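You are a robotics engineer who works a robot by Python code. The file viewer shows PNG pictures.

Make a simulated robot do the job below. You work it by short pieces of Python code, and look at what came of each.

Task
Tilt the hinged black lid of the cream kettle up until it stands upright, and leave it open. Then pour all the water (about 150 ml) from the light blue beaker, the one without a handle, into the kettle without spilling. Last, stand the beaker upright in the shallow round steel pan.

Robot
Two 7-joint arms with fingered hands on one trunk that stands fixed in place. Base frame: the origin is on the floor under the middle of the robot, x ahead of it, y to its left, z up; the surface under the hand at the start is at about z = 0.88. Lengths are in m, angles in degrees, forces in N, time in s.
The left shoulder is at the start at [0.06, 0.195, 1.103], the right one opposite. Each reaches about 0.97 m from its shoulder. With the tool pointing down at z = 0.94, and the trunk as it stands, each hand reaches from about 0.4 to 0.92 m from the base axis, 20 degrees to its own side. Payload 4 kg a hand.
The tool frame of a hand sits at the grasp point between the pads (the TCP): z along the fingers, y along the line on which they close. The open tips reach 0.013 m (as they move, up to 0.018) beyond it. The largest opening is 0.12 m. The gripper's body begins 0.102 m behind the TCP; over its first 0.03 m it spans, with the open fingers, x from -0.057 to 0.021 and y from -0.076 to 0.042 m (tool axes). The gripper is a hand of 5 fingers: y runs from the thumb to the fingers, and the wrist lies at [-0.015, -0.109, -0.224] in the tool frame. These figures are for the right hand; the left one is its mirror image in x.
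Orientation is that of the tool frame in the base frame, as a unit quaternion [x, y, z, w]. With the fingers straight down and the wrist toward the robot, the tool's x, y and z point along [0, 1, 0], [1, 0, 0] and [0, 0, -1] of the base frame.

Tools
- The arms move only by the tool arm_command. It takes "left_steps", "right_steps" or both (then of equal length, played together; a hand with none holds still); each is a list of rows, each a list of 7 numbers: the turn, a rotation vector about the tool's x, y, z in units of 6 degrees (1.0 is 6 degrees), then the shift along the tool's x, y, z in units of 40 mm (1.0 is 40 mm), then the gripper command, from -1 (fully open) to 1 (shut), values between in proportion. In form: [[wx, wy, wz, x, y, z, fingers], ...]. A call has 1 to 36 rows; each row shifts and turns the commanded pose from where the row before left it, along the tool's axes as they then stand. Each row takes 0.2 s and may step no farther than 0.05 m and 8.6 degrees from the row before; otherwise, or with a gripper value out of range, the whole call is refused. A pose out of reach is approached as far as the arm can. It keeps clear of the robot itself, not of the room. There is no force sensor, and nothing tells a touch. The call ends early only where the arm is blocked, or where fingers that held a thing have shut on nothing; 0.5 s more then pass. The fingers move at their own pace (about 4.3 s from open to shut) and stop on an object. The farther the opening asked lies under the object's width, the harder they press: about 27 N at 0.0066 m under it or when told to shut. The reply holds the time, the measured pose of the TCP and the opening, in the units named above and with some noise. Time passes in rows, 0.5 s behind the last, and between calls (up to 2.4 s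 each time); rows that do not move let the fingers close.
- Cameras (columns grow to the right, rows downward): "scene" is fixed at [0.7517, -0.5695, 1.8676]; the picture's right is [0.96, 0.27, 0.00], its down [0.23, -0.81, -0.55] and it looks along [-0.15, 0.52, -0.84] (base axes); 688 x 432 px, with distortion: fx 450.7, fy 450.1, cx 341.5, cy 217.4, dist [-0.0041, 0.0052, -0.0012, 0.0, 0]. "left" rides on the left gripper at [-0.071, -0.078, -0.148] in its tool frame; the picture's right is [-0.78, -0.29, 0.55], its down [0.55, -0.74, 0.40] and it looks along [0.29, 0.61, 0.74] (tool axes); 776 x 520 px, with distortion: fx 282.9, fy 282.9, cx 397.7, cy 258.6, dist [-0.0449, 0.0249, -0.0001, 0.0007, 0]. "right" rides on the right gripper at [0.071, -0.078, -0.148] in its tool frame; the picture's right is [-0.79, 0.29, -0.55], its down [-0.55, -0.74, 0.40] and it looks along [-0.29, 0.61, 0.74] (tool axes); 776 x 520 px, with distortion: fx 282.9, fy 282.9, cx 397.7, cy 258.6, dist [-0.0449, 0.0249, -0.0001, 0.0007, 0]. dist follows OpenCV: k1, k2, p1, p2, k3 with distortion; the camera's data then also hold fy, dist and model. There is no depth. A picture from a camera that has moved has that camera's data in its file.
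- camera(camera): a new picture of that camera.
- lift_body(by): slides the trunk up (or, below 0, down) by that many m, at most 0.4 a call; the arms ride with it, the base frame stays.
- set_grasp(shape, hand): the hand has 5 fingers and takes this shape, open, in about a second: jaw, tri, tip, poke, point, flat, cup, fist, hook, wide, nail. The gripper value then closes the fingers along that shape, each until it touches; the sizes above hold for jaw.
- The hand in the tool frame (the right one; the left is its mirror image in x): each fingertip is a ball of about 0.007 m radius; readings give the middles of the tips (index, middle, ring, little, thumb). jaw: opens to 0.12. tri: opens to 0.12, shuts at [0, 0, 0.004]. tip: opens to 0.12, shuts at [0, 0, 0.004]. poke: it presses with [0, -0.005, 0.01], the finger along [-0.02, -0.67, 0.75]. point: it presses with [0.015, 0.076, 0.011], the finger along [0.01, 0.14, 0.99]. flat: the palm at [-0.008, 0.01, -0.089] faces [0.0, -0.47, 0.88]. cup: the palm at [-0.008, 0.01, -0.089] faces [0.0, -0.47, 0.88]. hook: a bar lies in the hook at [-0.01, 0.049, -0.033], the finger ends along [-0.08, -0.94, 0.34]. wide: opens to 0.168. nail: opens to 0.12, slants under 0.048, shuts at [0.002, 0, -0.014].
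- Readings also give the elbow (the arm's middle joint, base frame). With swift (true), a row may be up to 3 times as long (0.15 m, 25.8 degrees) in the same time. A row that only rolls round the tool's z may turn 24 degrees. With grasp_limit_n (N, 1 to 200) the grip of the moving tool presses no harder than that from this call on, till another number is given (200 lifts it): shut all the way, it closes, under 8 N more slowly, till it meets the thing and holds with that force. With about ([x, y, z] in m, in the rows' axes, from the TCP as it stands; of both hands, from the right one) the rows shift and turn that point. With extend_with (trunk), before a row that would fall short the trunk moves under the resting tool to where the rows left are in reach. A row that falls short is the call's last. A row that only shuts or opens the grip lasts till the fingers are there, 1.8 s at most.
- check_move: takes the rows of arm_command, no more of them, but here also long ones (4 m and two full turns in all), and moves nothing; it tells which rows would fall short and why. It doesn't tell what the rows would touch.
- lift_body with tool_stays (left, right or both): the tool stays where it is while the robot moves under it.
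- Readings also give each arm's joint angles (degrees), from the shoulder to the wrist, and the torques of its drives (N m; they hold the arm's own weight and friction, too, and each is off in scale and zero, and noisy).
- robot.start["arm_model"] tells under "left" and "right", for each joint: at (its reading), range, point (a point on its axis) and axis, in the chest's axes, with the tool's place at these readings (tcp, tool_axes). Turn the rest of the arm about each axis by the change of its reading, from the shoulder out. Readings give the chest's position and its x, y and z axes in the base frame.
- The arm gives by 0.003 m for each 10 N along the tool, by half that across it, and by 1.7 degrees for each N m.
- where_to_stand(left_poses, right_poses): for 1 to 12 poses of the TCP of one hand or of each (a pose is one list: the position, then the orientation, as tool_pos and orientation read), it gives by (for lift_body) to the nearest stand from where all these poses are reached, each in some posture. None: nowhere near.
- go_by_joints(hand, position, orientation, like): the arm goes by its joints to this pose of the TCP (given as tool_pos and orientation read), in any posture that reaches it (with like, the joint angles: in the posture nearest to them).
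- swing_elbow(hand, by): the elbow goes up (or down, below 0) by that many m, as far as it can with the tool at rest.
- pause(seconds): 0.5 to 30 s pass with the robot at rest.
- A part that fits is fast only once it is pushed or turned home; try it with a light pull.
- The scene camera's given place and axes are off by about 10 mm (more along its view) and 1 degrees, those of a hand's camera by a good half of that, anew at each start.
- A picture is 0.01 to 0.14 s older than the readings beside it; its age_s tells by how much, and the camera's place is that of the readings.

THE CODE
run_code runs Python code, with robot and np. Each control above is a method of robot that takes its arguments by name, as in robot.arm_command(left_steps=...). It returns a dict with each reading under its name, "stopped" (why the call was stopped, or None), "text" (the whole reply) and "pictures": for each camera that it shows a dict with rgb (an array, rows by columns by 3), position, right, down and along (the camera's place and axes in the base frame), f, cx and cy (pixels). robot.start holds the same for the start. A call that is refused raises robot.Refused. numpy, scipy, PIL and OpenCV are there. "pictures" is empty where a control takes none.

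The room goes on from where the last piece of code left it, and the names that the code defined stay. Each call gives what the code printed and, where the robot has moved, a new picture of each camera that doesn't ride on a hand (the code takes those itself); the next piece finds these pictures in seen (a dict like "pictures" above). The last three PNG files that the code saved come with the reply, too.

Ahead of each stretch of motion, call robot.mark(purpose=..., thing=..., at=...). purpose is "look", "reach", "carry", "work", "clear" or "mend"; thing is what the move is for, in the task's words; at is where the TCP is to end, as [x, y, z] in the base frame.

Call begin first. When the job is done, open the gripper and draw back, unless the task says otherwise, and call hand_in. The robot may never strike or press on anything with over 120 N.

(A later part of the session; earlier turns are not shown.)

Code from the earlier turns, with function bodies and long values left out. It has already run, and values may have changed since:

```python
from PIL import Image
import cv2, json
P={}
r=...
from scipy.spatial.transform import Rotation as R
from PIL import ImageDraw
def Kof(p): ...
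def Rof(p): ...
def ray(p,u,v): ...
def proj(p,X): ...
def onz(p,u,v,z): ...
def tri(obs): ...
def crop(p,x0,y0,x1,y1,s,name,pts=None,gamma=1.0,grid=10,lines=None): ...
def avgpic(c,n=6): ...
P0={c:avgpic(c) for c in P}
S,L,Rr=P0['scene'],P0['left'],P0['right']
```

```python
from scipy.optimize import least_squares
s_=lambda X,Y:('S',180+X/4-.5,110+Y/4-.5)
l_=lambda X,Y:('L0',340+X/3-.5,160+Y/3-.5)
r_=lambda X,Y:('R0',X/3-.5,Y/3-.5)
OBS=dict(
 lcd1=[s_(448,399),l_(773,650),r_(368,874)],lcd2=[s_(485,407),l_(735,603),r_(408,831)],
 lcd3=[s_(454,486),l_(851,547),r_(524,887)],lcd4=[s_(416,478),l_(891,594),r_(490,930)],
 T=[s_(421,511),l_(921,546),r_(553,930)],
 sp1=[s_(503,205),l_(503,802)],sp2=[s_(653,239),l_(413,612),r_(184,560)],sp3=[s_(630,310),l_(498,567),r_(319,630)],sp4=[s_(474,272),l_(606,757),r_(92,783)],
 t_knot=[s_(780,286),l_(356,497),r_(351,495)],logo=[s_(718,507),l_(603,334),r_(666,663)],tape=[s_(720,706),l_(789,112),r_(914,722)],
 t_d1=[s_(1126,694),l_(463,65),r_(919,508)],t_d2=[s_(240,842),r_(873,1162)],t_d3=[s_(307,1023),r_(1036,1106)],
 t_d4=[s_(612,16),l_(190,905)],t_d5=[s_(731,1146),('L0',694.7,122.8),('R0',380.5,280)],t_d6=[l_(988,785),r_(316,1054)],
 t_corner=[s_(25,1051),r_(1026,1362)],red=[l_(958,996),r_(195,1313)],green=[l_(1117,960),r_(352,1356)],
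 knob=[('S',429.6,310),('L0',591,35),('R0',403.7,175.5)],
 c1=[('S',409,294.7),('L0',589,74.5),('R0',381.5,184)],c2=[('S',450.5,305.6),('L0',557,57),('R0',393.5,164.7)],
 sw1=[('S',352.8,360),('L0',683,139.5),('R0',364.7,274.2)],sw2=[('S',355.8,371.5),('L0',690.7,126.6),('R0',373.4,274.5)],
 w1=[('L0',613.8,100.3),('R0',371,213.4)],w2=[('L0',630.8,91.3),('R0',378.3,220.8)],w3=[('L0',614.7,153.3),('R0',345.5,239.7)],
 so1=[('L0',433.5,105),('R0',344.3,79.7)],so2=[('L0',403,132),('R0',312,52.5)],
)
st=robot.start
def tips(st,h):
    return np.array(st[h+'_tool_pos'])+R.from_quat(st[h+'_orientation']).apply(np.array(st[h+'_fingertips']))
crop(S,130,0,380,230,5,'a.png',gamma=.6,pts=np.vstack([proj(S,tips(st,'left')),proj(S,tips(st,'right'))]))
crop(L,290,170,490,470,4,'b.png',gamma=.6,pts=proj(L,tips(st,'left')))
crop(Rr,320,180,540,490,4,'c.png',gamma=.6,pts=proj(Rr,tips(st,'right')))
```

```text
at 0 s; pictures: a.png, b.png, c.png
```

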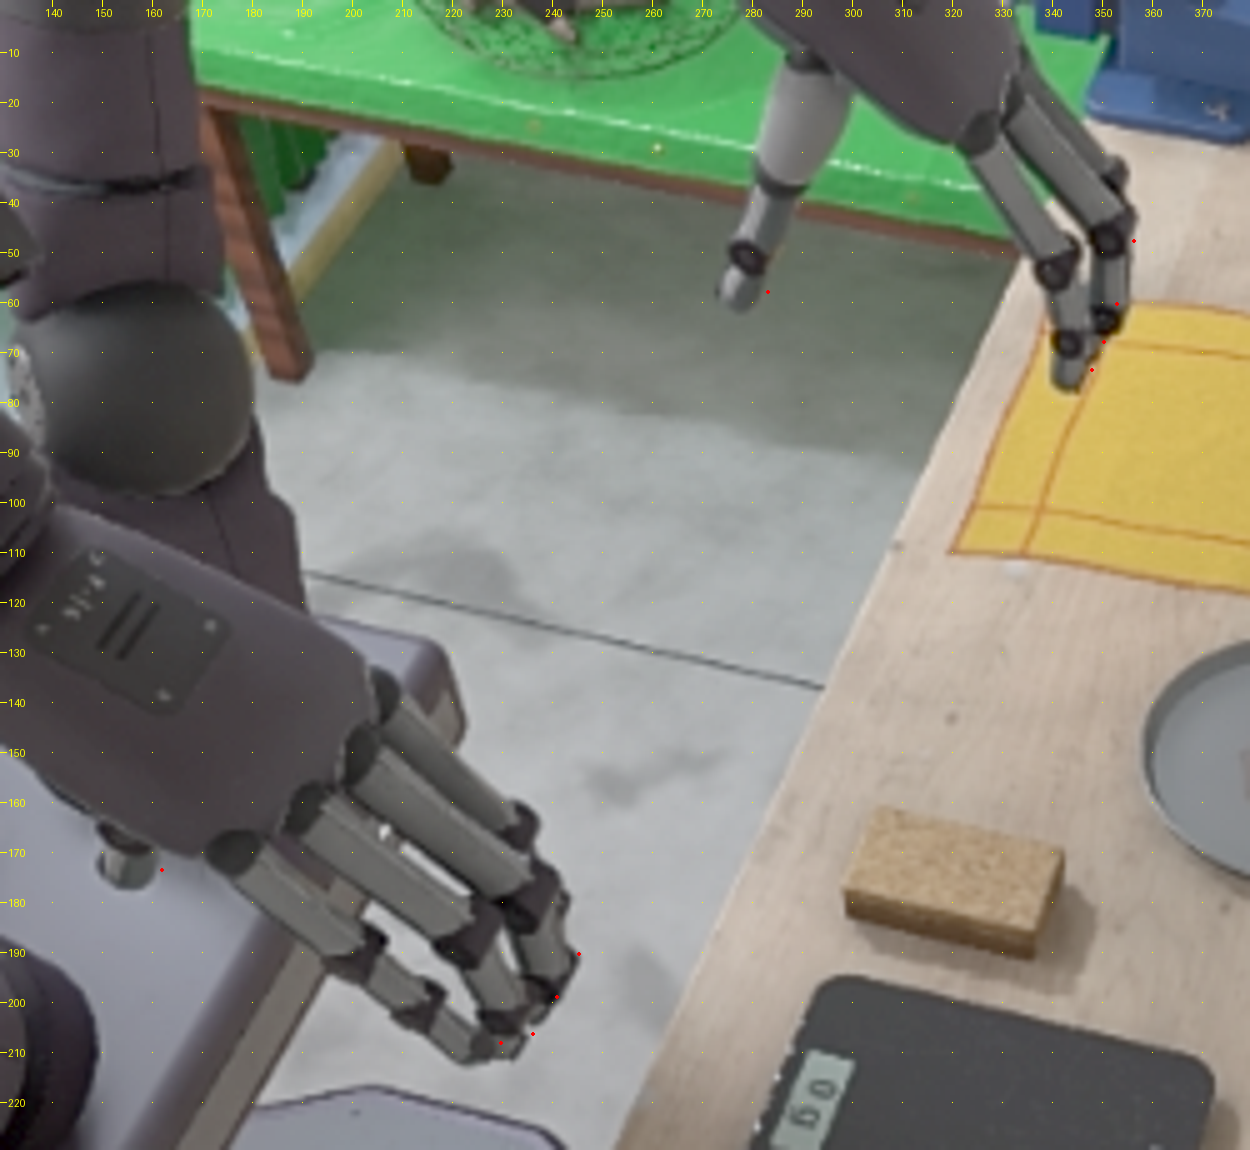

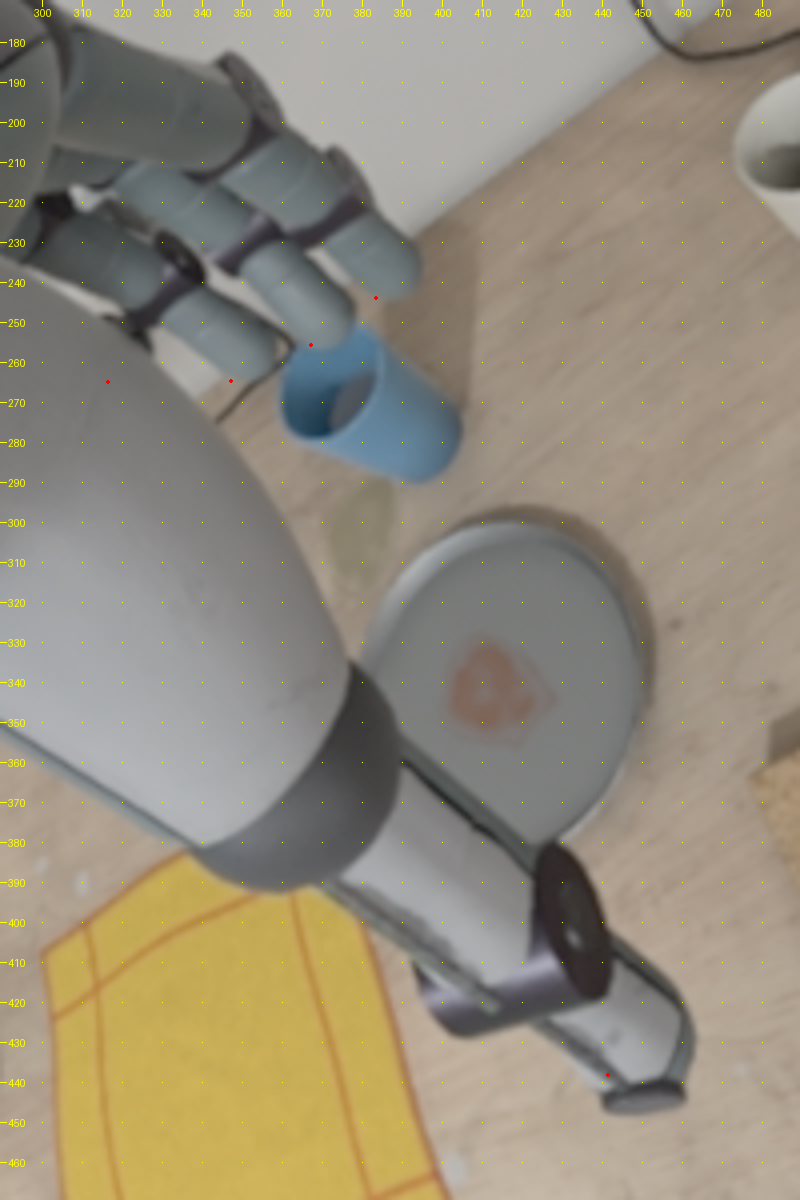

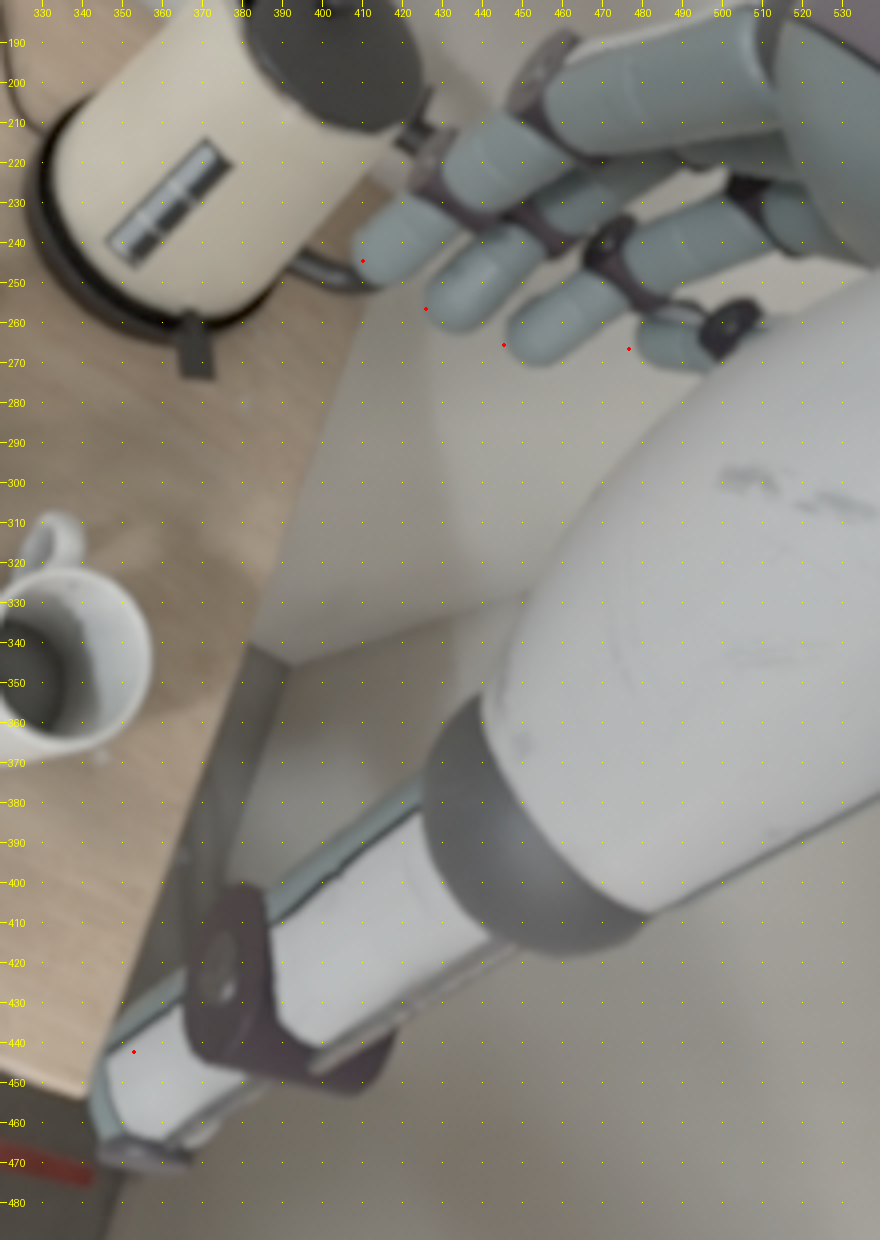

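```python
IM={'S':(S,'scene'),'L0':(L,'left'),'R0':(Rr,'right')}
tl,tr=tips(st,'left'),tips(st,'right')
KN=[('S',tl[4],277.5,57.5,1),('S',tl[0],343,74,1),('S',tr[4],155,172.5,1),
    ('L0',tl[0],386.5,236,1.5),('L0',tl[1],369,247.5,1.5),('L0',tl[2],350,256.5,1.5),('L0',tl[4],448,430,4),
    ('R0',tr[0],416.5,242,1.5),('R0',tr[1],435,253,1.5),('R0',tr[2],455,262,1.5),('R0',tr[3],487,264,2),('R0',tr[4],357,452,4)]
CAMS=['scene','left','right']
def corr(p,e):
    q=dict(p); M=Rof(p); U,_,Vt=np.linalg.svd(M); M=U@Vt
    q['position']=p['position']+M@e[:3]; M2=M@R.from_rotvec(e[3:]).as_matrix()
    q['right'],q['down'],q['along']=M2.T; return q
def BA():
    global E,PT,ZT
    names=list(OBS)
    X0=np.array([tri([(IM[i][0],u,v) for i,u,v in OBS[n]])[0] for n in names])
    def f(x,verbose=False):
        e={c:x[6*i:6*i+6] for i,c in enumerate(CAMS)}; zt=x[18]; X=x[19:].reshape(-1,3)
        C={k:corr(p,e[c]) for k,(p,c) in IM.items()}
        r=[]
        for n,Xi in zip(names,X):
            for i,u,v in OBS[n]:
                d=proj(C[i],Xi)[0]-[u,v]; r+=list(d/.6)
                if verbose and np.abs(d).max()>1.2: print(n,i,d.round(1))
            if n.startswith('t_'): r.append((Xi[2]-zt)/.0007)
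        for i,Xk,u,v,s in KN:
            d=proj(C[i],Xk)[0]-[u,v]; r+=list(d/s)
            if verbose: print('known',i,d.round(1))
        r.append((zt-.88)/.004)
        for c in CAMS:
            k=1 if c=='scene' else .55
            r+=list(e[c][:3]/(k*np.array([.007,.007,.012])))+list(e[c][3:]/(k*np.radians(.7)))
        return np.array(r)
    x0=np.r_[np.zeros(18),.88,X0.ravel()]
    so=least_squares(f,x0,loss='soft_l1',x_scale=.01); x=so.x; f(x,True)
    E={c:x[6*i:6*i+6] for i,c in enumerate(CAMS)}; ZT=x[18]; PT=dict(zip(names,x[19:].reshape(-1,3)))
    for c in CAMS: print(c,(E[c][:3]*1000).round(1),np.degrees(E[c][3:]).round(2))
    print('ZT',ZT,so.cost)
BA()
np.set_printoptions(precision=4,suppress=True)
for n in PT: print(n,PT[n])
Sc,Lc,Rc=[corr(P0[c],E[c]) for c in CAMS]
crop(S,345,115,485,190,9,'a.png',gamma=.8)
crop(L,345,235,460,390,7,'b.png',gamma=.8)
crop(Rr,0,10,190,170,6,'c.png',gamma=.8)
```

```text
c1 R0 [-1.3  1. ]
known S [0.4 0.1]
known S [-0.2  0. ]
known S [-0.3  0.2]
known L0 [-0.4 -0. ]
known L0 [0.7 0.4]
known L0 [-0.5  0.5]
known L0 [-1.2 -1.9]
known R0 [ 0.8 -1.2]
known R0 [-1.3  0.4]
known R0 [-0.9  0.9]
known R0 [ 0.2 -0.2]
known R0 [2.8 0.5]
scene [ 3.4 -3.3 -0.6] [-0.15  0.59 -0.5 ]
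left [-2.1  5.4  1.7] [-0.2  -0.02  0.1 ]
right [-5.1  2.6 10.8] [0.03 0.1  0.02]
ZT 0.8779866914543345 23.072433666777755
lcd1 [0.462  0.0289 0.895 ]
lcd2 [0.4879 0.0304 0.897 ]
lcd3 [ 0.4886 -0.0305  0.8975]
lcd4 [ 0.4635 -0.0312  0.8939]
T [ 0.4763 -0.0553  0.8981]
sp1 [0.4473 0.1889 0.9046]
sp2 [0.5549 0.1885 0.9064]
sp3 [0.5563 0.1298 0.9037]
sp4 [0.4481 0.1279 0.9018]
t_knot [0.6469 0.1957 0.878 ]
logo [0.6516 0.0007 0.8968]
tape [ 0.6906 -0.1497  0.9411]
t_d1 [ 0.9188 -0.0459  0.8779]
t_d2 [ 0.4445 -0.2786  0.8779]
t_d3 [ 0.519  -0.3632  0.8779]
t_d4 [0.4615 0.4161 0.878 ]
t_d5 [ 0.7544 -0.3615  0.8779]
t_d6 [ 0.3849 -0.0109  0.8781]
t_corner [ 0.3801 -0.4201  0.8781]
red [0.2179 0.0595 0.2641]
green [ 0.2173 -0.0601  0.2638]
knob [ 0.8325 -0.2385  1.118 ]
c1 [ 0.7947 -0.2082  1.0932]
c2 [ 0.8706 -0.21    1.0952]
sw1 [ 0.7178 -0.3052  0.9148]
sw2 [ 0.7299 -0.3263  0.9163]
w1 [ 0.772  -0.2289  1.0376]
w2 [ 0.7656 -0.2494  1.0393]
w3 [ 0.7611 -0.2249  0.9269]
so1 [ 1.0009 -0.021   1.0963]
so2 [0.9989 0.0617 1.0961]
at 0 s; pictures: a.png, b.png, c.png
```

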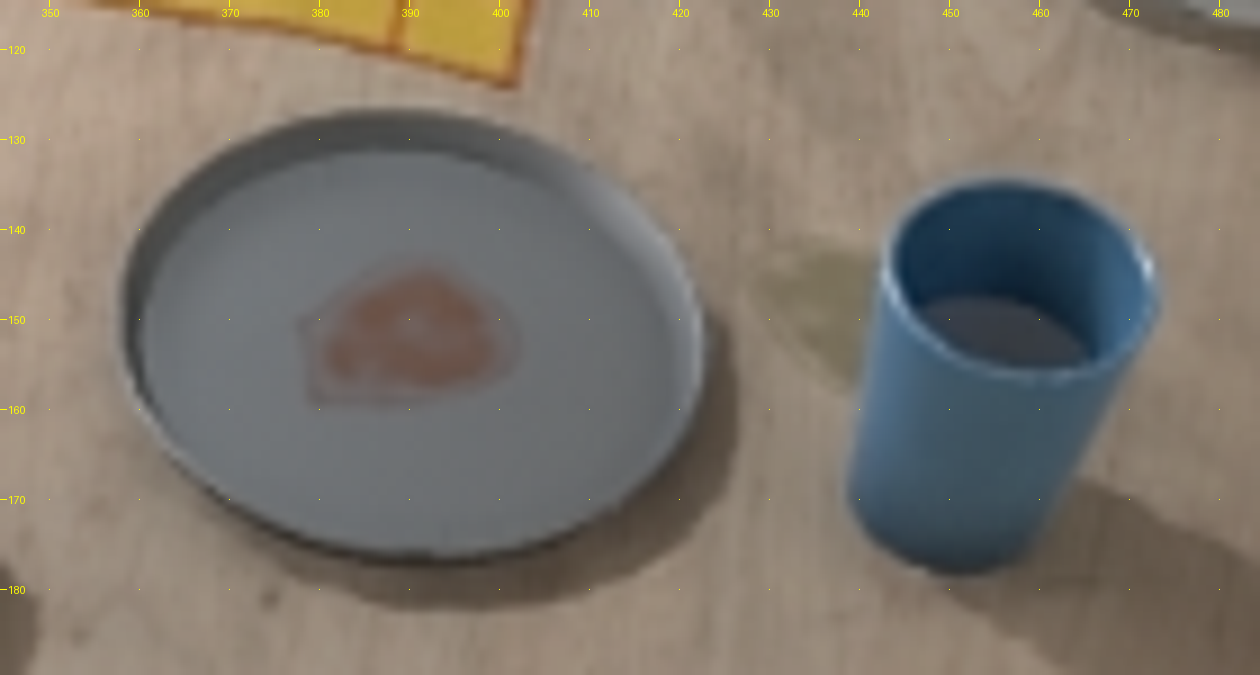

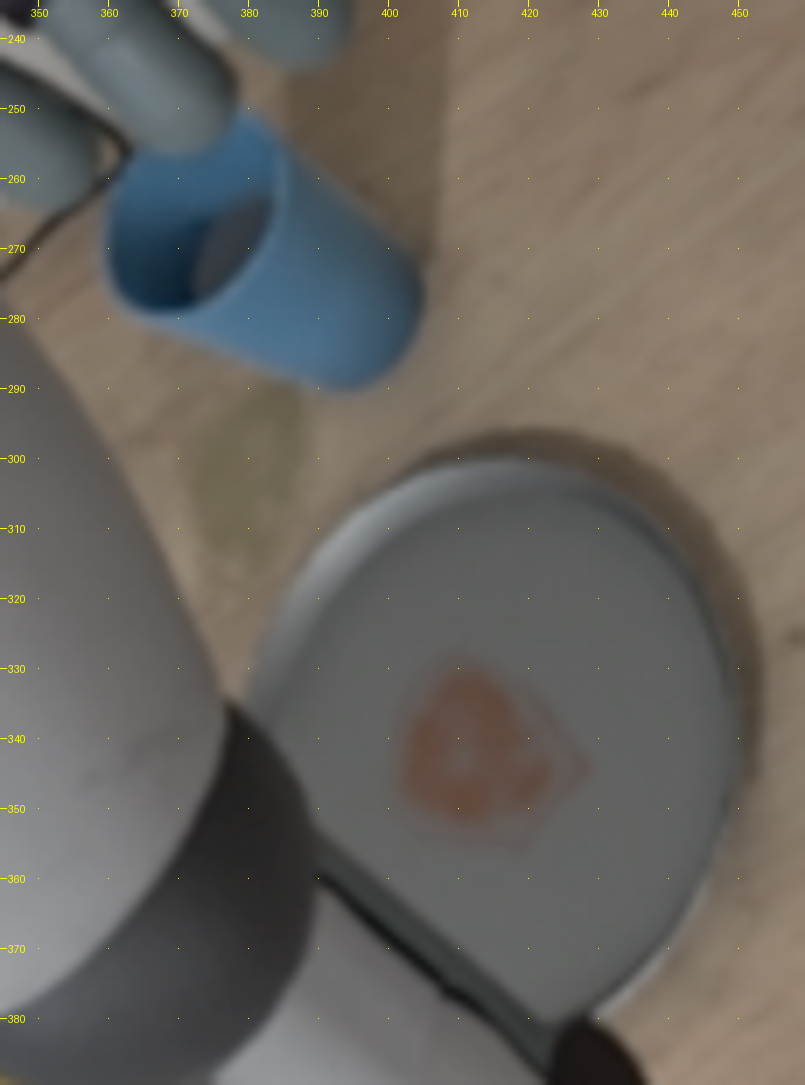

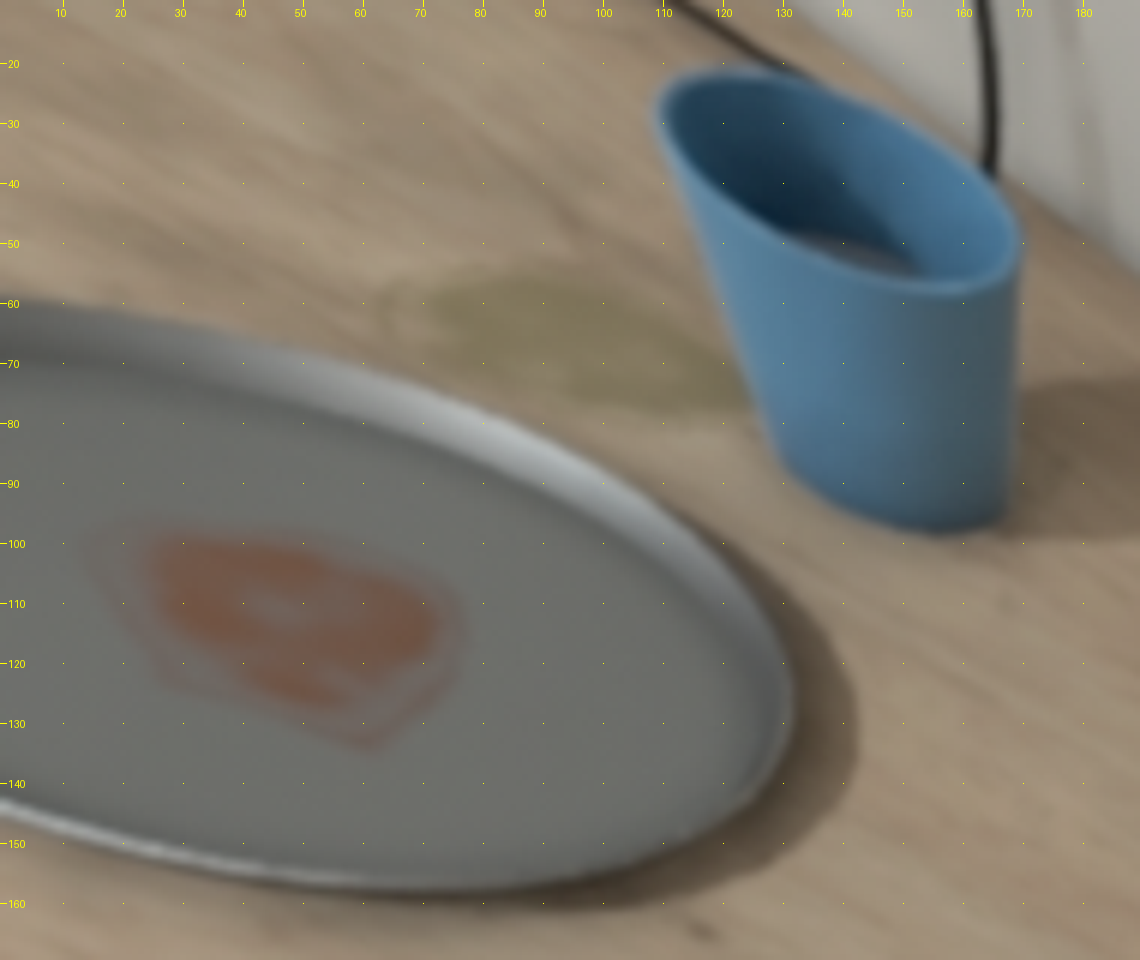

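```python
def circ(c,r,n=90):
    t=np.linspace(0,2*np.pi,n); return np.array(c)+r*np.stack([np.cos(t),np.sin(t),0*t],1)
def fitcirc(obs,x0,z=None):
    def f(x):
        zz=x[2] if z is None else z
        return [np.linalg.norm(onz(p,u,v,zz)[:2]-x[:2])-x[3] for p,pts in obs for u,v in pts]+([] if z is None else [x[2]-z])
    so=least_squares(f,x0); return so.x,np.abs(so.fun).max()
cv=lambda x0,y0,s,pts:[(x0+X/s-.5,y0+Y/s-.5) for X,Y in pts]
a=lambda p:(Sc,cv(345,115,9,p)); b=lambda p:(Lc,cv(345,235,7,p)); c=lambda p:(Rc,cv(0,10,6,p))
brim=fitcirc([a([(880,262),(920,196),(1000,171),(1100,197),(1160,290),(1125,360),(1040,383),(930,350)]),b([(103,240),(125,300),(170,316),(245,280),(289,180),(262,120)]),c([(654,108),(740,68),(880,108),(985,172),(1022,240),(950,295),(800,260),(700,190)])],[.86,.3,1,.04])
bbot=fitcirc([a([(846,495),(880,550),(960,577),(1025,552)]),b([(345,391),(400,365),(426,300)]),c([(785,470),(850,515),(940,536),(1000,520)])],[.86,.3,.88,.03],ZT+.002)
pan=fitcirc([a([(117,300),(190,172),(390,107),(600,170),(707,340),(620,510),(430,560),(200,478)]),b([(500,456),(350,515),(262,650),(660,520),(740,720),(690,925)]),c([(5,294),(300,347),(600,470),(795,700),(700,840),(450,892),(5,815)])],[.7,.3,.9,.09])
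wat=fitcirc([a([(925,308),(985,295),(1050,313),(1098,355)]),b([(195,295),(200,245),(235,207),(268,197)]),c([(800,232),(860,243),(920,273)])],[.86,.3,.94,.035])
print('brim',brim,'\nbbot',bbot,'\npan',pan,'\nwater',wat)
print('pan floor',tri([(Sc,*cv(345,115,9,[(412,325)])[0]),(Lc,*cv(345,235,7,[(460,757)])[0]),(Rc,*cv(0,10,6,[(272,607)])[0])]))
print('pan floor',tri([(Sc,*cv(345,115,9,[(310,403)])[0]),(Lc,*cv(345,235,7,[(590,770)])[0]),(Rc,*cv(0,10,6,[(372,750)])[0])]))
a=lambda p:(Sc,cv(340,270,7,p)); b=lambda p:(Lc,cv(530,0,6,p)); c=lambda p:(Rc,cv(315,150,8,p))
lid=fitcirc([a([(430,212),(385,290),(372,350),(400,470),(480,553),(660,595),(780,540),(837,400),(815,300)]),b([(220,255),(350,150),(500,85),(650,53),(753,130),(700,270),(560,372),(430,432)]),c([(720,155),(830,255),(886,390),(780,507),(650,465),(560,375)])],[.83,-.26,1.09,.06])
base=fitcirc([a([(207,560),(240,730),(380,870),(620,890),(770,730),(255,420)]),b([(140,900),(200,1025),(370,1075),(600,1015),(760,870)]),c([(88,620),(130,770),(260,895),(380,928)])],[.83,-.26,.88,.09])
knob=fitcirc([a([(582,283),(628,238),(680,287),(634,332)]),b([(307,245),(340,190),(400,165),(433,195),(335,268)])],[.83,-.24,1.118,.012])
print('lid',lid,'\nbase',base,'\nknob',knob)
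for n,o in dict(spout=[(Sc,432,282.5),(Lc,549.5,84),(Rc,372,164)],hingeF=[(Sc,427.5,356.7),(Lc,636.5,6.3),(Rc,426.7,201)],stem=[(Lc,592,45),(Rc,403,180.5)]).items(): print(n,tri(o))
print('hinge',onz(Sc,427.5,356.7,1.095),onz(Sc,412,353,1.095), 'handle',onz(Sc,410,396,1.085))
a=lambda p:(Sc,cv(180,110,4,p)); b=lambda p:(Lc,cv(340,160,3,p)); c=lambda p:(Rc,cv(0,0,3,p))
cup=fitcirc([a([(906,510),(965,458),(1036,517),(975,570)]),b([(401,140),(465,81),(514,115),(445,175)]),c([(758,465),(800,435),(873,492),(835,523)])],[.8,0,.95,.035]);print('cup',cup)
print('wall',onz(Sc,484,400,ZT),onz(Sc,506,180,ZT),'lamp base',onz(Sc,483,99,ZT+.015),onz(Sc,483,118,ZT+.005))
crop(S,400,0,580,190,6,'a.png',gamma=.8)
crop(L,100,220,380,520,4,'b.png',gamma=.7,grid=20)
```

```text
brim (array([0.84  , 0.2948, 0.9791, 0.0403]), np.float64(0.0035875168600459015)) 
bbot (array([0.8395, 0.2943, 0.88  , 0.032 ]), np.float64(0.001325342670671567)) 
pan (array([0.6651, 0.3053, 0.8905, 0.0947]), np.float64(0.001598333968631488)) 
water (array([0.8438, 0.3045, 0.9285, 0.0306]), np.float64(0.0027923449947710108))
pan floor (array([0.6646, 0.3132, 0.8826]), [array([ 0.2, -0.1]), array([0.4, 0.4]), array([ 0.3, -0.4])])
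pan floor (array([0.6408, 0.2722, 0.8823]), [array([ 0.2, -0.1]), array([ 0.4, -0.1]), array([-0.7, -0.2])])
lid (array([ 0.8322, -0.2527,  1.0924,  0.0596]), np.float64(0.0024063127153909902)) 
base (array([ 0.8334, -0.2521,  0.8814,  0.09  ]), np.float64(0.0019381979757964463)) 
knob (array([ 0.8329, -0.2388,  1.1173,  0.0133]), np.float64(0.002717254298791452))
spout (array([ 0.8313, -0.1719,  1.0923]), [array([ 0.5, -0.1]), array([ 1.2, -0.3]), array([-0.5, -0.4])])
hingeF (array([ 0.8462, -0.3131,  1.0944]), [array([-0. , -0.1]), array([-0.3,  0.6]), array([0.3, 0. ])])
stem (array([ 0.8366, -0.2424,  1.1013]), [array([-0.4, -1.7]), array([-0.8,  0.8])])
hinge [ 0.8462 -0.3134  1.095 ] [ 0.8195 -0.3146  1.095 ] handle [ 0.8308 -0.3824  1.085 ]
cup (array([ 0.8015, -0.001 ,  0.9645,  0.0378]), np.float64(0.0017246414050615042))
wall [ 1.0014 -0.299   0.878 ] [0.9973 0.3033 0.878 ] lamp base [0.8976 0.5947 0.893 ] [0.9082 0.5222 0.883 ]
at 0 s; pictures: a.png, b.png
```

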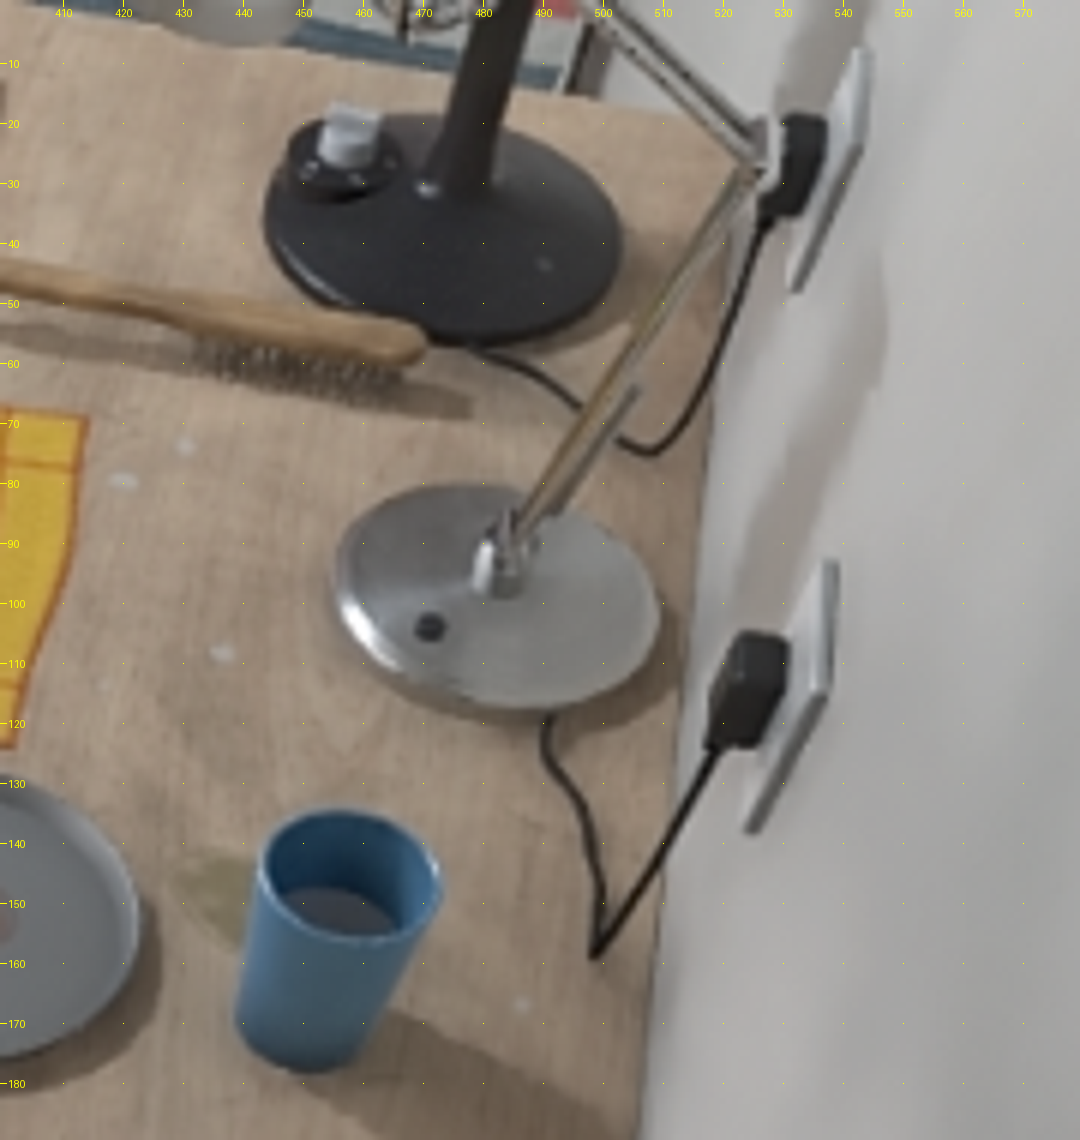

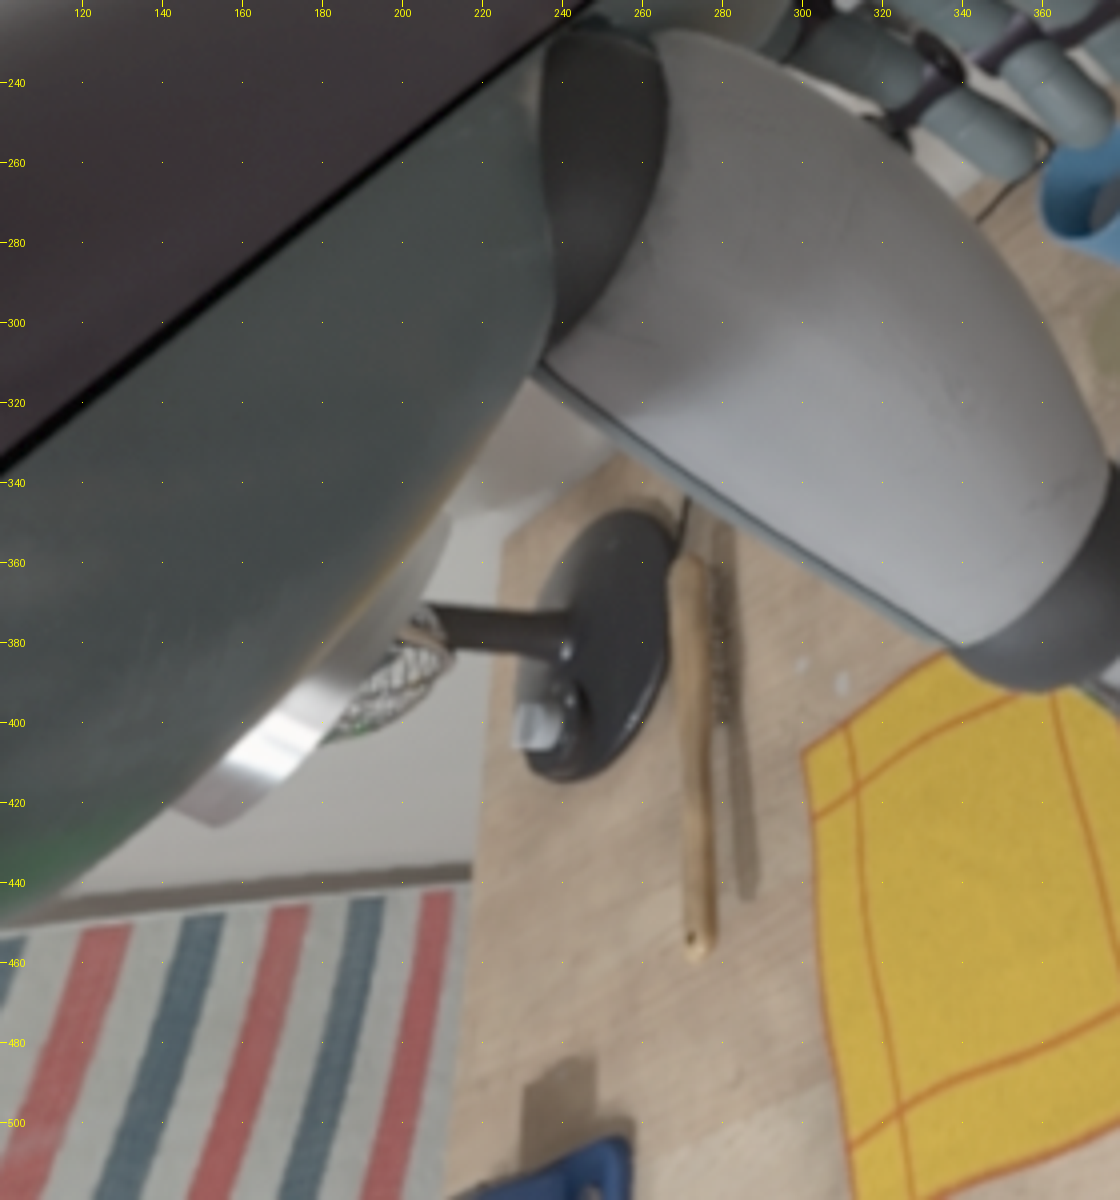

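```python
from scipy.spatial.transform import Slerp
def Rax(x,y,z): return R.from_matrix(np.stack([x,y,z],1))
def rows_from(p0,R0,poses):
    rows=[]
    for p,Rt,g in poses:
        w=(R0.inv()*Rt).as_rotvec(degrees=True)/6; s=R0.inv().apply(np.array(p)-p0)/.04
        rows.append([float(v) for v in (*w,*s,g)]); p0,R0=np.array(p),Rt
    return rows
gw=lambda w: float(np.clip(1-2*w/.12,-1,1))
def ease(t): return t*t*(3-2*t)
def bez(pts,t):
    pts=[np.array(p,float) for p in pts]
    while len(pts)>1: pts=[a*(1-t)+b*t for a,b in zip(pts,pts[1:])]
    return pts[0]
def path(pts,R0,R1,g0,g1,n,rend=1.,e=ease):
    sl=Slerp([0,1],R.concatenate([R0,R1])); out=[]
    for i in range(1,n+1):
        t=i/n; out.append((bez(pts,e(t)),sl(e(min(1,t/rend))),g0+(g1-g0)*min(1,t/rend)))
    return out
def knobR(phi,al):
    phi,al=np.radians([phi,al]); y=np.array([np.cos(phi),np.sin(phi),0]); x0=np.array([-np.sin(phi),np.cos(phi),0])
    z=np.array([0,0,-1])*np.cos(al)+np.sin(al)*x0; return Rax(np.cross(y,z),y,z)
CUR={h:(np.array(st[h+'_tool_pos']),R.from_quat(st[h+'_orientation'])) for h in ['left','right']}
H=np.array([.833,-.314,1.0945]); K=np.array([.8327,-.2387,1.114])
for phi,al in [(45,-35),(40,-30),(35,-30),(50,-40)]:
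    Rk=knobR(phi,al); pk=K-Rk.apply([0,0,.004])
    pre=pk-Rk.apply([0,0,.05])
    ps=path([CUR['right'][0],pre-Rk.apply([0,0,.1]),pre],CUR['right'][1],Rk,-1,gw(.055),14)+[(pk*.5+pre*.5,Rk,0),(pk,Rk,0)]
    for a in np.linspace(0,98,14)[1:]:
        Q=R.from_rotvec([a,0,0],degrees=True); ps.append((H+Q.apply(pk-H),Q*Rk,1))
    ps.append((ps[-1][0]-ps[-1][1].apply([0,0,.04]),ps[-1][1],0))
    r=robot.check_move(right_steps=rows_from(*CUR['right'],ps)); print(phi,al,{k:v for k,v in r.items() if k!='pictures'})
print('lamp shade',tri([(Sc,438,5),(Lc,195,385)]))
```

```text
45 -35 {'stopped': None, 'text': 'every row is in reach\nright fingertips at the last pose, as now bent (base frame): [[0.86, -0.381, 1.228], [0.87, -0.39, 1.217], [0.878, -0.402, 1.208], [0.88, -0.425, 1.204], [0.767, -0.374, 1.131]]', 'every row is in reach': '', 'right fingertips at the last pose, as now bent (base frame)': [[0.86, -0.381, 1.228], [0.87, -0.39, 1.217], [0.878, -0.402, 1.208], [0.88, -0.425, 1.204], [0.767, -0.374, 1.131]]}
40 -30 {'stopped': None, 'text': 'right hand would fall short: row 30 (row 30: joint 3 at its end (1 is at the shoulder); short by 0.011 m and 0.0 degrees; the last pose is in reach with the trunk moved by 0.05 m; with extend_with the robot looks for a place from which the rows are in reach)\nright fingertips at the last pose, as now bent (base frame): [[0.867, -0.383, 1.223], [0.876, -0.39, 1.211], [0.885, -0.401, 1.2], [0.888, -0.424, 1.195], [0.767, -0.376, 1.134]]', 'right hand would fall short': 'row 30 (row 30: joint 3 at its end (1 is at the shoulder); short by 0.011 m and 0.0 degrees; the last pose is in reach with the trunk moved by 0.05 m; with extend_with the robot looks for a place from which the rows are in reach)', 'right fingertips at the last pose, as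 now bent (base frame)': [[0.867, -0.383, 1.223], [0.876, -0.39, 1.211], [0.885, -0.401, 1.2], [0.888, -0.424, 1.195], [0.767, -0.376, 1.134]]}
35 -30 {'stopped': None, 'text': 'right hand would fall short: row 30 (row 30: joint 3 at its end (1 is at the shoulder); short by 0.021 m and 0.0 degrees; no clear posture reaches the last pose from here; it does with the tool turned by [-3.0, -3.0, -14.0] degrees about the base axes; with extend_with the robot looks for a place from which the rows are in reach)\nright fingertips at the last pose, as now bent (base frame): [[0.873, -0.383, 1.22], [0.881, -0.389, 1.207], [0.889, -0.401, 1.196], [0.892, -0.423, 1.19], [0.765, -0.377, 1.141]]', 'right hand would fall short': 'row 30 (row 30: joint 3 at its end (1 is at the shoulder); short by 0.021 m and 0.0 degrees; no clear posture reaches the last pose from here; it does with the tool turned by [-3.0, -3.0, -14.0] degrees about the base axes; with extend_with the robot looks for a place from which the rows are in reach)', 'right fingertips at the last pose, as now bent (base frame)': [[0.873, -0.383, 1.22], [0.881, -0.389, 1.207], [0.889, -0.401, 1.196], [0.892, -0.423, 1.19], [0.765, -0.377, 1.141]]}
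50 -40 {'stopped': None, 'text': 'every row is in reach\nright fingertips at the last pose, as now bent (base frame): [[0.851, -0.379, 1.233], [0.861, -0.389, 1.223], [0.87, -0.402, 1.215], [0.87, -0.426, 1.213], [0.767, -0.371, 1.128]]', 'every row is in reach': '', 'right fingertips at the last pose, as now bent (base frame)': [[0.851, -0.379, 1.233], [0.861, -0.389, 1.223], [0.87, -0.402, 1.215], [0.87, -0.426, 1.213], [0.767, -0.371, 1.128]]}
lamp shade (array([0.696 , 0.6504, 1.1516]), [array([ 0. , -5.2]), array([ 7.9, -2.6])])
at 0 s; pictures: scene
```

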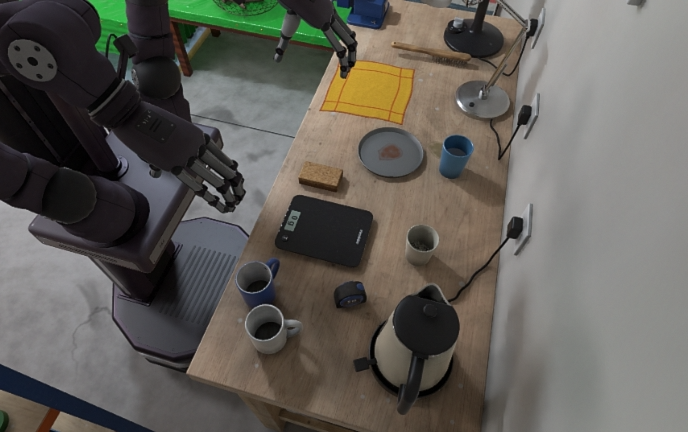

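```python
AM=robot.start['arm_model']; CH=np.array(st['chest position'])
def fk(h,q):
    m=AM[h]; Rm=np.eye(3); t=np.zeros(3); pts=[];axs=[]
    for i in range(7):
        p=Rm@np.array(m['point'][i])+t; a=Rm@np.array(m['axis'][i]); pts.append(p+CH);axs.append(a)
        Q=R.from_rotvec(a*np.radians(q[i]-m['at'][i])).as_matrix(); Rm=Q@Rm; t=Q@(t-p)+p
    return Rm@np.array(m['tcp'])+t+CH, R.from_matrix(Rm@np.array(m['tool_axes']).T), np.array(pts),np.array(axs)
def ik(h,q,p,Rt):
    q=np.array(q,float); rg=np.array(AM[h]['range'])
    for k in range(60):
        x,Rx,pts,axs=fk(h,q); e=np.r_[p-x,.3*(Rt*Rx.inv()).as_rotvec()]
        if np.linalg.norm(e)<1e-4: break
        J=np.vstack([np.cross(axs,x-pts).T,.3*axs.T]); e=e*min(1,.02/np.linalg.norm(e))
        q=np.clip(q+np.degrees(J.T@np.linalg.solve(J@J.T+1e-4*np.eye(6),e)),rg[:,0],rg[:,1])
    return q,pts,np.linalg.norm(e)
def sim(h,q,ps,every=3):
    for i,(p,Rt,g) in enumerate(ps):
        q,pts,e=ik(h,q,p,Rt)
        if i%every==0 or i==len(ps)-1: print(i,np.round(p,3),q.round(0),'elbow',pts[3].round(2),'wrist',pts[5].round(2),round(e,3))
    return q
for phi,al in [(45,-35),(50,-40),(50,-35)]:
    Rk=knobR(phi,al); pk=K-Rk.apply([0,0,.004])
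    pre=pk-Rk.apply([0,0,.05])
    ps=path([CUR['right'][0],pre-Rk.apply([0,0,.1]),pre],CUR['right'][1],Rk,-1,gw(.055),14)+[(pk*.5+pre*.5,Rk,0),(pk,Rk,0)]
    for a in np.linspace(0,95,14)[1:]:
        Q=R.from_rotvec([a,0,0],degrees=True); ps.append((H+Q.apply(pk-H),Q*Rk,1))
    print(phi,al); sim('right',st['right_joint angles'],ps)
```

```text
45 -35
0 [ 0.444 -0.224  1.323] [ -1. -16.  24. 103. -26.  65.  23.] elbow [-0.01 -0.3   1.44] wrist [ 0.33 -0.24  1.55] 0.0
3 [ 0.556 -0.21   1.291] [ -0.  -1.  25.  97. -37.  57.  20.] elbow [ 0.09 -0.3   1.44] wrist [ 0.44 -0.22  1.51] 0.0
6 [ 0.696 -0.199  1.241] [ -0.  20.  24.  83. -49.  49.   8.] elbow [ 0.21 -0.29  1.41] wrist [ 0.56 -0.2   1.45] 0.0
9 [ 0.783 -0.204  1.191] [  2.  32.  25.  74. -55.  41.  -8.] elbow [ 0.28 -0.28  1.37] wrist [ 0.63 -0.2   1.39] 0.0
12 [ 0.81  -0.216  1.161] [  5.  36.  26.  75. -57.  36. -18.] elbow [ 0.29 -0.29  1.35] wrist [ 0.65 -0.21  1.35] 0.0
15 [ 0.831 -0.237  1.117] [  8.  40.  25.  73. -58.  31. -20.] elbow [ 0.31 -0.3   1.33] wrist [ 0.67 -0.23  1.31] 0.0
18 [ 0.831 -0.251  1.144] [ 22.  42.  44.  64. -39.  35. -33.] elbow [ 0.31 -0.34  1.31] wrist [ 0.67 -0.32  1.32] 0.0
21 [ 0.831 -0.274  1.164] [ 32.  49.  60.  54. -25.  41. -40.] elbow [ 0.31 -0.38  1.27] wrist [ 0.67 -0.4   1.31] 0.0
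24 [ 0.831 -0.303  1.174] [ 38.  57.  73.  44. -14.  47. -43.] elbow [ 0.32 -0.41  1.22] wrist [ 0.67 -0.48  1.26] 0.0
27 [ 0.831 -0.334  1.172] [ 41.  66.  83.  35.  -6.  52. -43.] elbow [ 0.33 -0.42  1.17] wrist [ 0.67 -0.53  1.19] 0.0
28 [ 0.831 -0.343  1.169] [ 42.  69.  86.  32.  -3.  53. -43.] elbow [ 0.33 -0.42  1.15] wrist [ 0.67 -0.53  1.16] 0.0
50 -40
0 [ 0.444 -0.224  1.322] [ -1. -16.  24. 104. -26.  65.  23.] elbow [-0.01 -0.3   1.43] wrist [ 0.33 -0.24  1.55] 0.0
3 [ 0.551 -0.209  1.289] [ -0.  -2.  24.  99. -37.  55.  19.] elbow [ 0.08 -0.3   1.44] wrist [ 0.43 -0.21  1.51] 0.0
6 [ 0.689 -0.198  1.236] [  0.  17.  24.  89. -51.  45.   8.] elbow [ 0.2  -0.29  1.42] wrist [ 0.55 -0.19  1.44] 0.0
9 [ 0.776 -0.204  1.186] [  3.  29.  24.  82. -58.  35.  -8.] elbow [ 0.26 -0.29  1.38] wrist [ 0.62 -0.2   1.38] 0.0
12 [ 0.805 -0.215  1.158] [  6.  32.  24.  82. -61.  28. -18.] elbow [ 0.28 -0.3   1.36] wrist [ 0.63 -0.21  1.34] 0.0
15 [ 0.831 -0.237  1.117] [  9.  38.  24.  79. -62.  25. -21.] elbow [ 0.3  -0.3   1.34] wrist [ 0.66 -0.24  1.3 ] 0.0
18 [ 0.831 -0.251  1.144] [ 25.  40.  46.  70. -41.  29. -36.] elbow [ 0.3  -0.36  1.31] wrist [ 0.66 -0.32  1.31] 0.0
21 [ 0.831 -0.274  1.164] [ 37.  48.  65.  62. -27.  34. -44.] elbow [ 0.3  -0.4   1.27] wrist [ 0.66 -0.4   1.3 ] 0.0
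24 [ 0.831 -0.303  1.174] [ 44.  57.  78.  54. -17.  39. -47.] elbow [ 0.3  -0.43  1.22] wrist [ 0.66 -0.47  1.25] 0.0
27 [ 0.831 -0.333  1.172] [ 48.  67.  88.  47.  -8.  43. -48.] elbow [ 0.3  -0.44  1.16] wrist [ 0.66 -0.51  1.18] 0.0
28 [ 0.831 -0.343  1.169] [ 49.  70.  91.  45.  -6.  43. -48.] elbow [ 0.31 -0.45  1.14] wrist [ 0.66 -0.52  1.16] 0.0
50 -35
0 [ 0.444 -0.224  1.323] [ -1. -16.  24. 103. -26.  65.  23.] elbow [-0.01 -0.3   1.43] wrist [ 0.33 -0.24  1.55] 0.0
3 [ 0.554 -0.211  1.291] [ -0.  -1.  24.  97. -36.  56.  18.] elbow [ 0.09 -0.3   1.44] wrist [ 0.44 -0.22  1.51] 0.0
6 [ 0.693 -0.202  1.241] [  1.  19.  24.  84. -46.  47.   4.] elbow [ 0.21 -0.29  1.41] wrist [ 0.56 -0.21  1.45] 0.0
9 [ 0.78  -0.207  1.191] [  4.  31.  26.  75. -50.  40. -15.] elbow [ 0.27 -0.29  1.37] wrist [ 0.63 -0.21  1.39] 0.0
12 [ 0.808 -0.218  1.161] [  8.  35.  28.  74. -51.  35. -27.] elbow [ 0.29 -0.3   1.35] wrist [ 0.65 -0.23  1.35] 0.0
15 [ 0.831 -0.237  1.117] [ 10.  40.  28.  72. -52.  32. -31.] elbow [ 0.31 -0.3   1.33] wrist [ 0.67 -0.25  1.31] 0.0
18 [ 0.831 -0.251  1.144] [ 24.  43.  47.  63. -34.  36. -42.] elbow [ 0.31 -0.35  1.3 ] wrist [ 0.67 -0.33  1.32] 0.0
21 [ 0.831 -0.274  1.164] [ 34.  50.  63.  53. -20.  42. -48.] elbow [ 0.31 -0.39  1.26] wrist [ 0.67 -0.41  1.3 ] 0.0
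24 [ 0.831 -0.303  1.174] [ 39.  58.  75.  43. -11.  48. -51.] elbow [ 0.32 -0.41  1.21] wrist [ 0.67 -0.48  1.24] 0.0
27 [ 0.831 -0.334  1.172] [ 42.  68.  84.  35.  -2.  52. -50.] elbow [ 0.33 -0.42  1.16] wrist [ 0.67 -0.53  1.17] 0.0
28 [ 0.831 -0.343  1.169] [ 43.  71.  87.  32.   1.  53. -50.] elbow [ 0.33 -0.42  1.14] wrist [ 0.67 -0.53  1.14] 0.0
at 0 s; pictures: none, as the robot has not moved
```

```python
LAST=None
def show(r,hs):
    print('t',r.get('t'),'stopped',r['stopped'])
    for h in hs:
        if h+'_tool_pos' not in r: continue
        p=np.array(r[h+'_tool_pos']);Rm=R.from_quat(r[h+'_orientation'])
        print(h,p,'err mm',((p-CUR[h][0])*1000).round(1),'deg',(Rm*CUR[h][1].inv()).as_rotvec(degrees=True).round(2),'w',r[h+'_width'])
        print(' tips',r[h+'_fingertips']); print(' q',r[h+'_joint angles'],'tq',r[h+'_joint torques'],'elbow',r[h+'_elbow'])
    print(' chest',r.get('chest position'))
def go(left=None,right=None,**kw):
    global LAST
    a={}; hs=[]
    for h,ps in (('left',left),('right',right)):
        if ps is not None: a[h+'_steps']=rows_from(*CUR[h],ps); hs.append(h)
    c=robot.check_move(**a)
    if 'every row is in reach' not in c['text']: print(c['text']); raise RuntimeError('not in reach')
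    r=robot.arm_command(**a,**kw); LAST=r
    for h,ps in (('left',left),('right',right)):
        if ps is not None: CUR[h]=(np.array(ps[-1][0]),ps[-1][1])
    show(r,hs)
    if r['stopped']: print(r['text'])
    return r
Rk=knobR(50,-40); pk=K-Rk.apply([0,0,.004]); pre=pk-Rk.apply([0,0,.05])
robot.mark(purpose="reach",thing="hinged black lid of the cream kettle",at=pk.tolist())
r=robot.set_grasp(shape="tip",hand="right"); show(r,['right'])
r=go(right=path([CUR['right'][0],pre-Rk.apply([0,0,.1]),pre],CUR['right'][1],Rk,-1,gw(.05),14,rend=.9))
print(r['text']); print(list(r['pictures']))
R1=avgpic('right'); S1=avgpic('scene'); st1=r
R1c=corr(R1,E['right']); S1c=corr(S1,E['scene'])
def kl(p): return [(proj(p,circ([.8322,-.2527,1.0924],.0596)),'red'),(proj(p,circ([.8327,-.2387,1.118],.012)),'lime')]
crop(R1c,0,0,776,520,2,'a.png',gamma=.6,grid=50)
crop(R1c,230,200,500,470,4,'b.png',gamma=.55,lines=kl(R1c),pts=proj(R1c,tips(r,'right')))
crop(S1c,330,220,490,380,6,'c.png',gamma=.6,lines=kl(S1c),pts=proj(S1c,tips(r,'right')))
```

```text
t 0.9 stopped None
right [ 0.4339 -0.2251  1.3254] err mm [-0.3  0.5  0.4] deg [0.   0.16 0.  ] w 0.1199
 tips [[-0.0001, 0.0672, 0.0043], [-0.0074, -0.006, -0.0529], [-0.0238, -0.0105, -0.0585], [-0.0386, -0.0112, -0.068], [-0.0009, -0.0666, 0.0007]]
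 q [-1.0, -17.9, 23.7, 103.8, -25.6, 66.2, 23.5] tq [-2.12, -5.14, 2.47, -6.94, -0.92, -0.76, -0.03] elbow [-0.0173, -0.3022, 1.4322]
 chest [0.0003, 0.0008, 1.1032]
Traceback (most recent call last):
  File "code9", line 27, in <module>
    r=go(right=path([CUR['right'][0],pre-Rk.apply([0,0,.1]),pre],CUR['right'][1],Rk,-1,gw(.05),14,rend=.9))
  File "code9", line 18, in go
    r=robot.arm_command(**a,**kw); LAST=r
Refused: row 5 steps farther than a row can; nothing moved
at 1 s; pictures: scene
```

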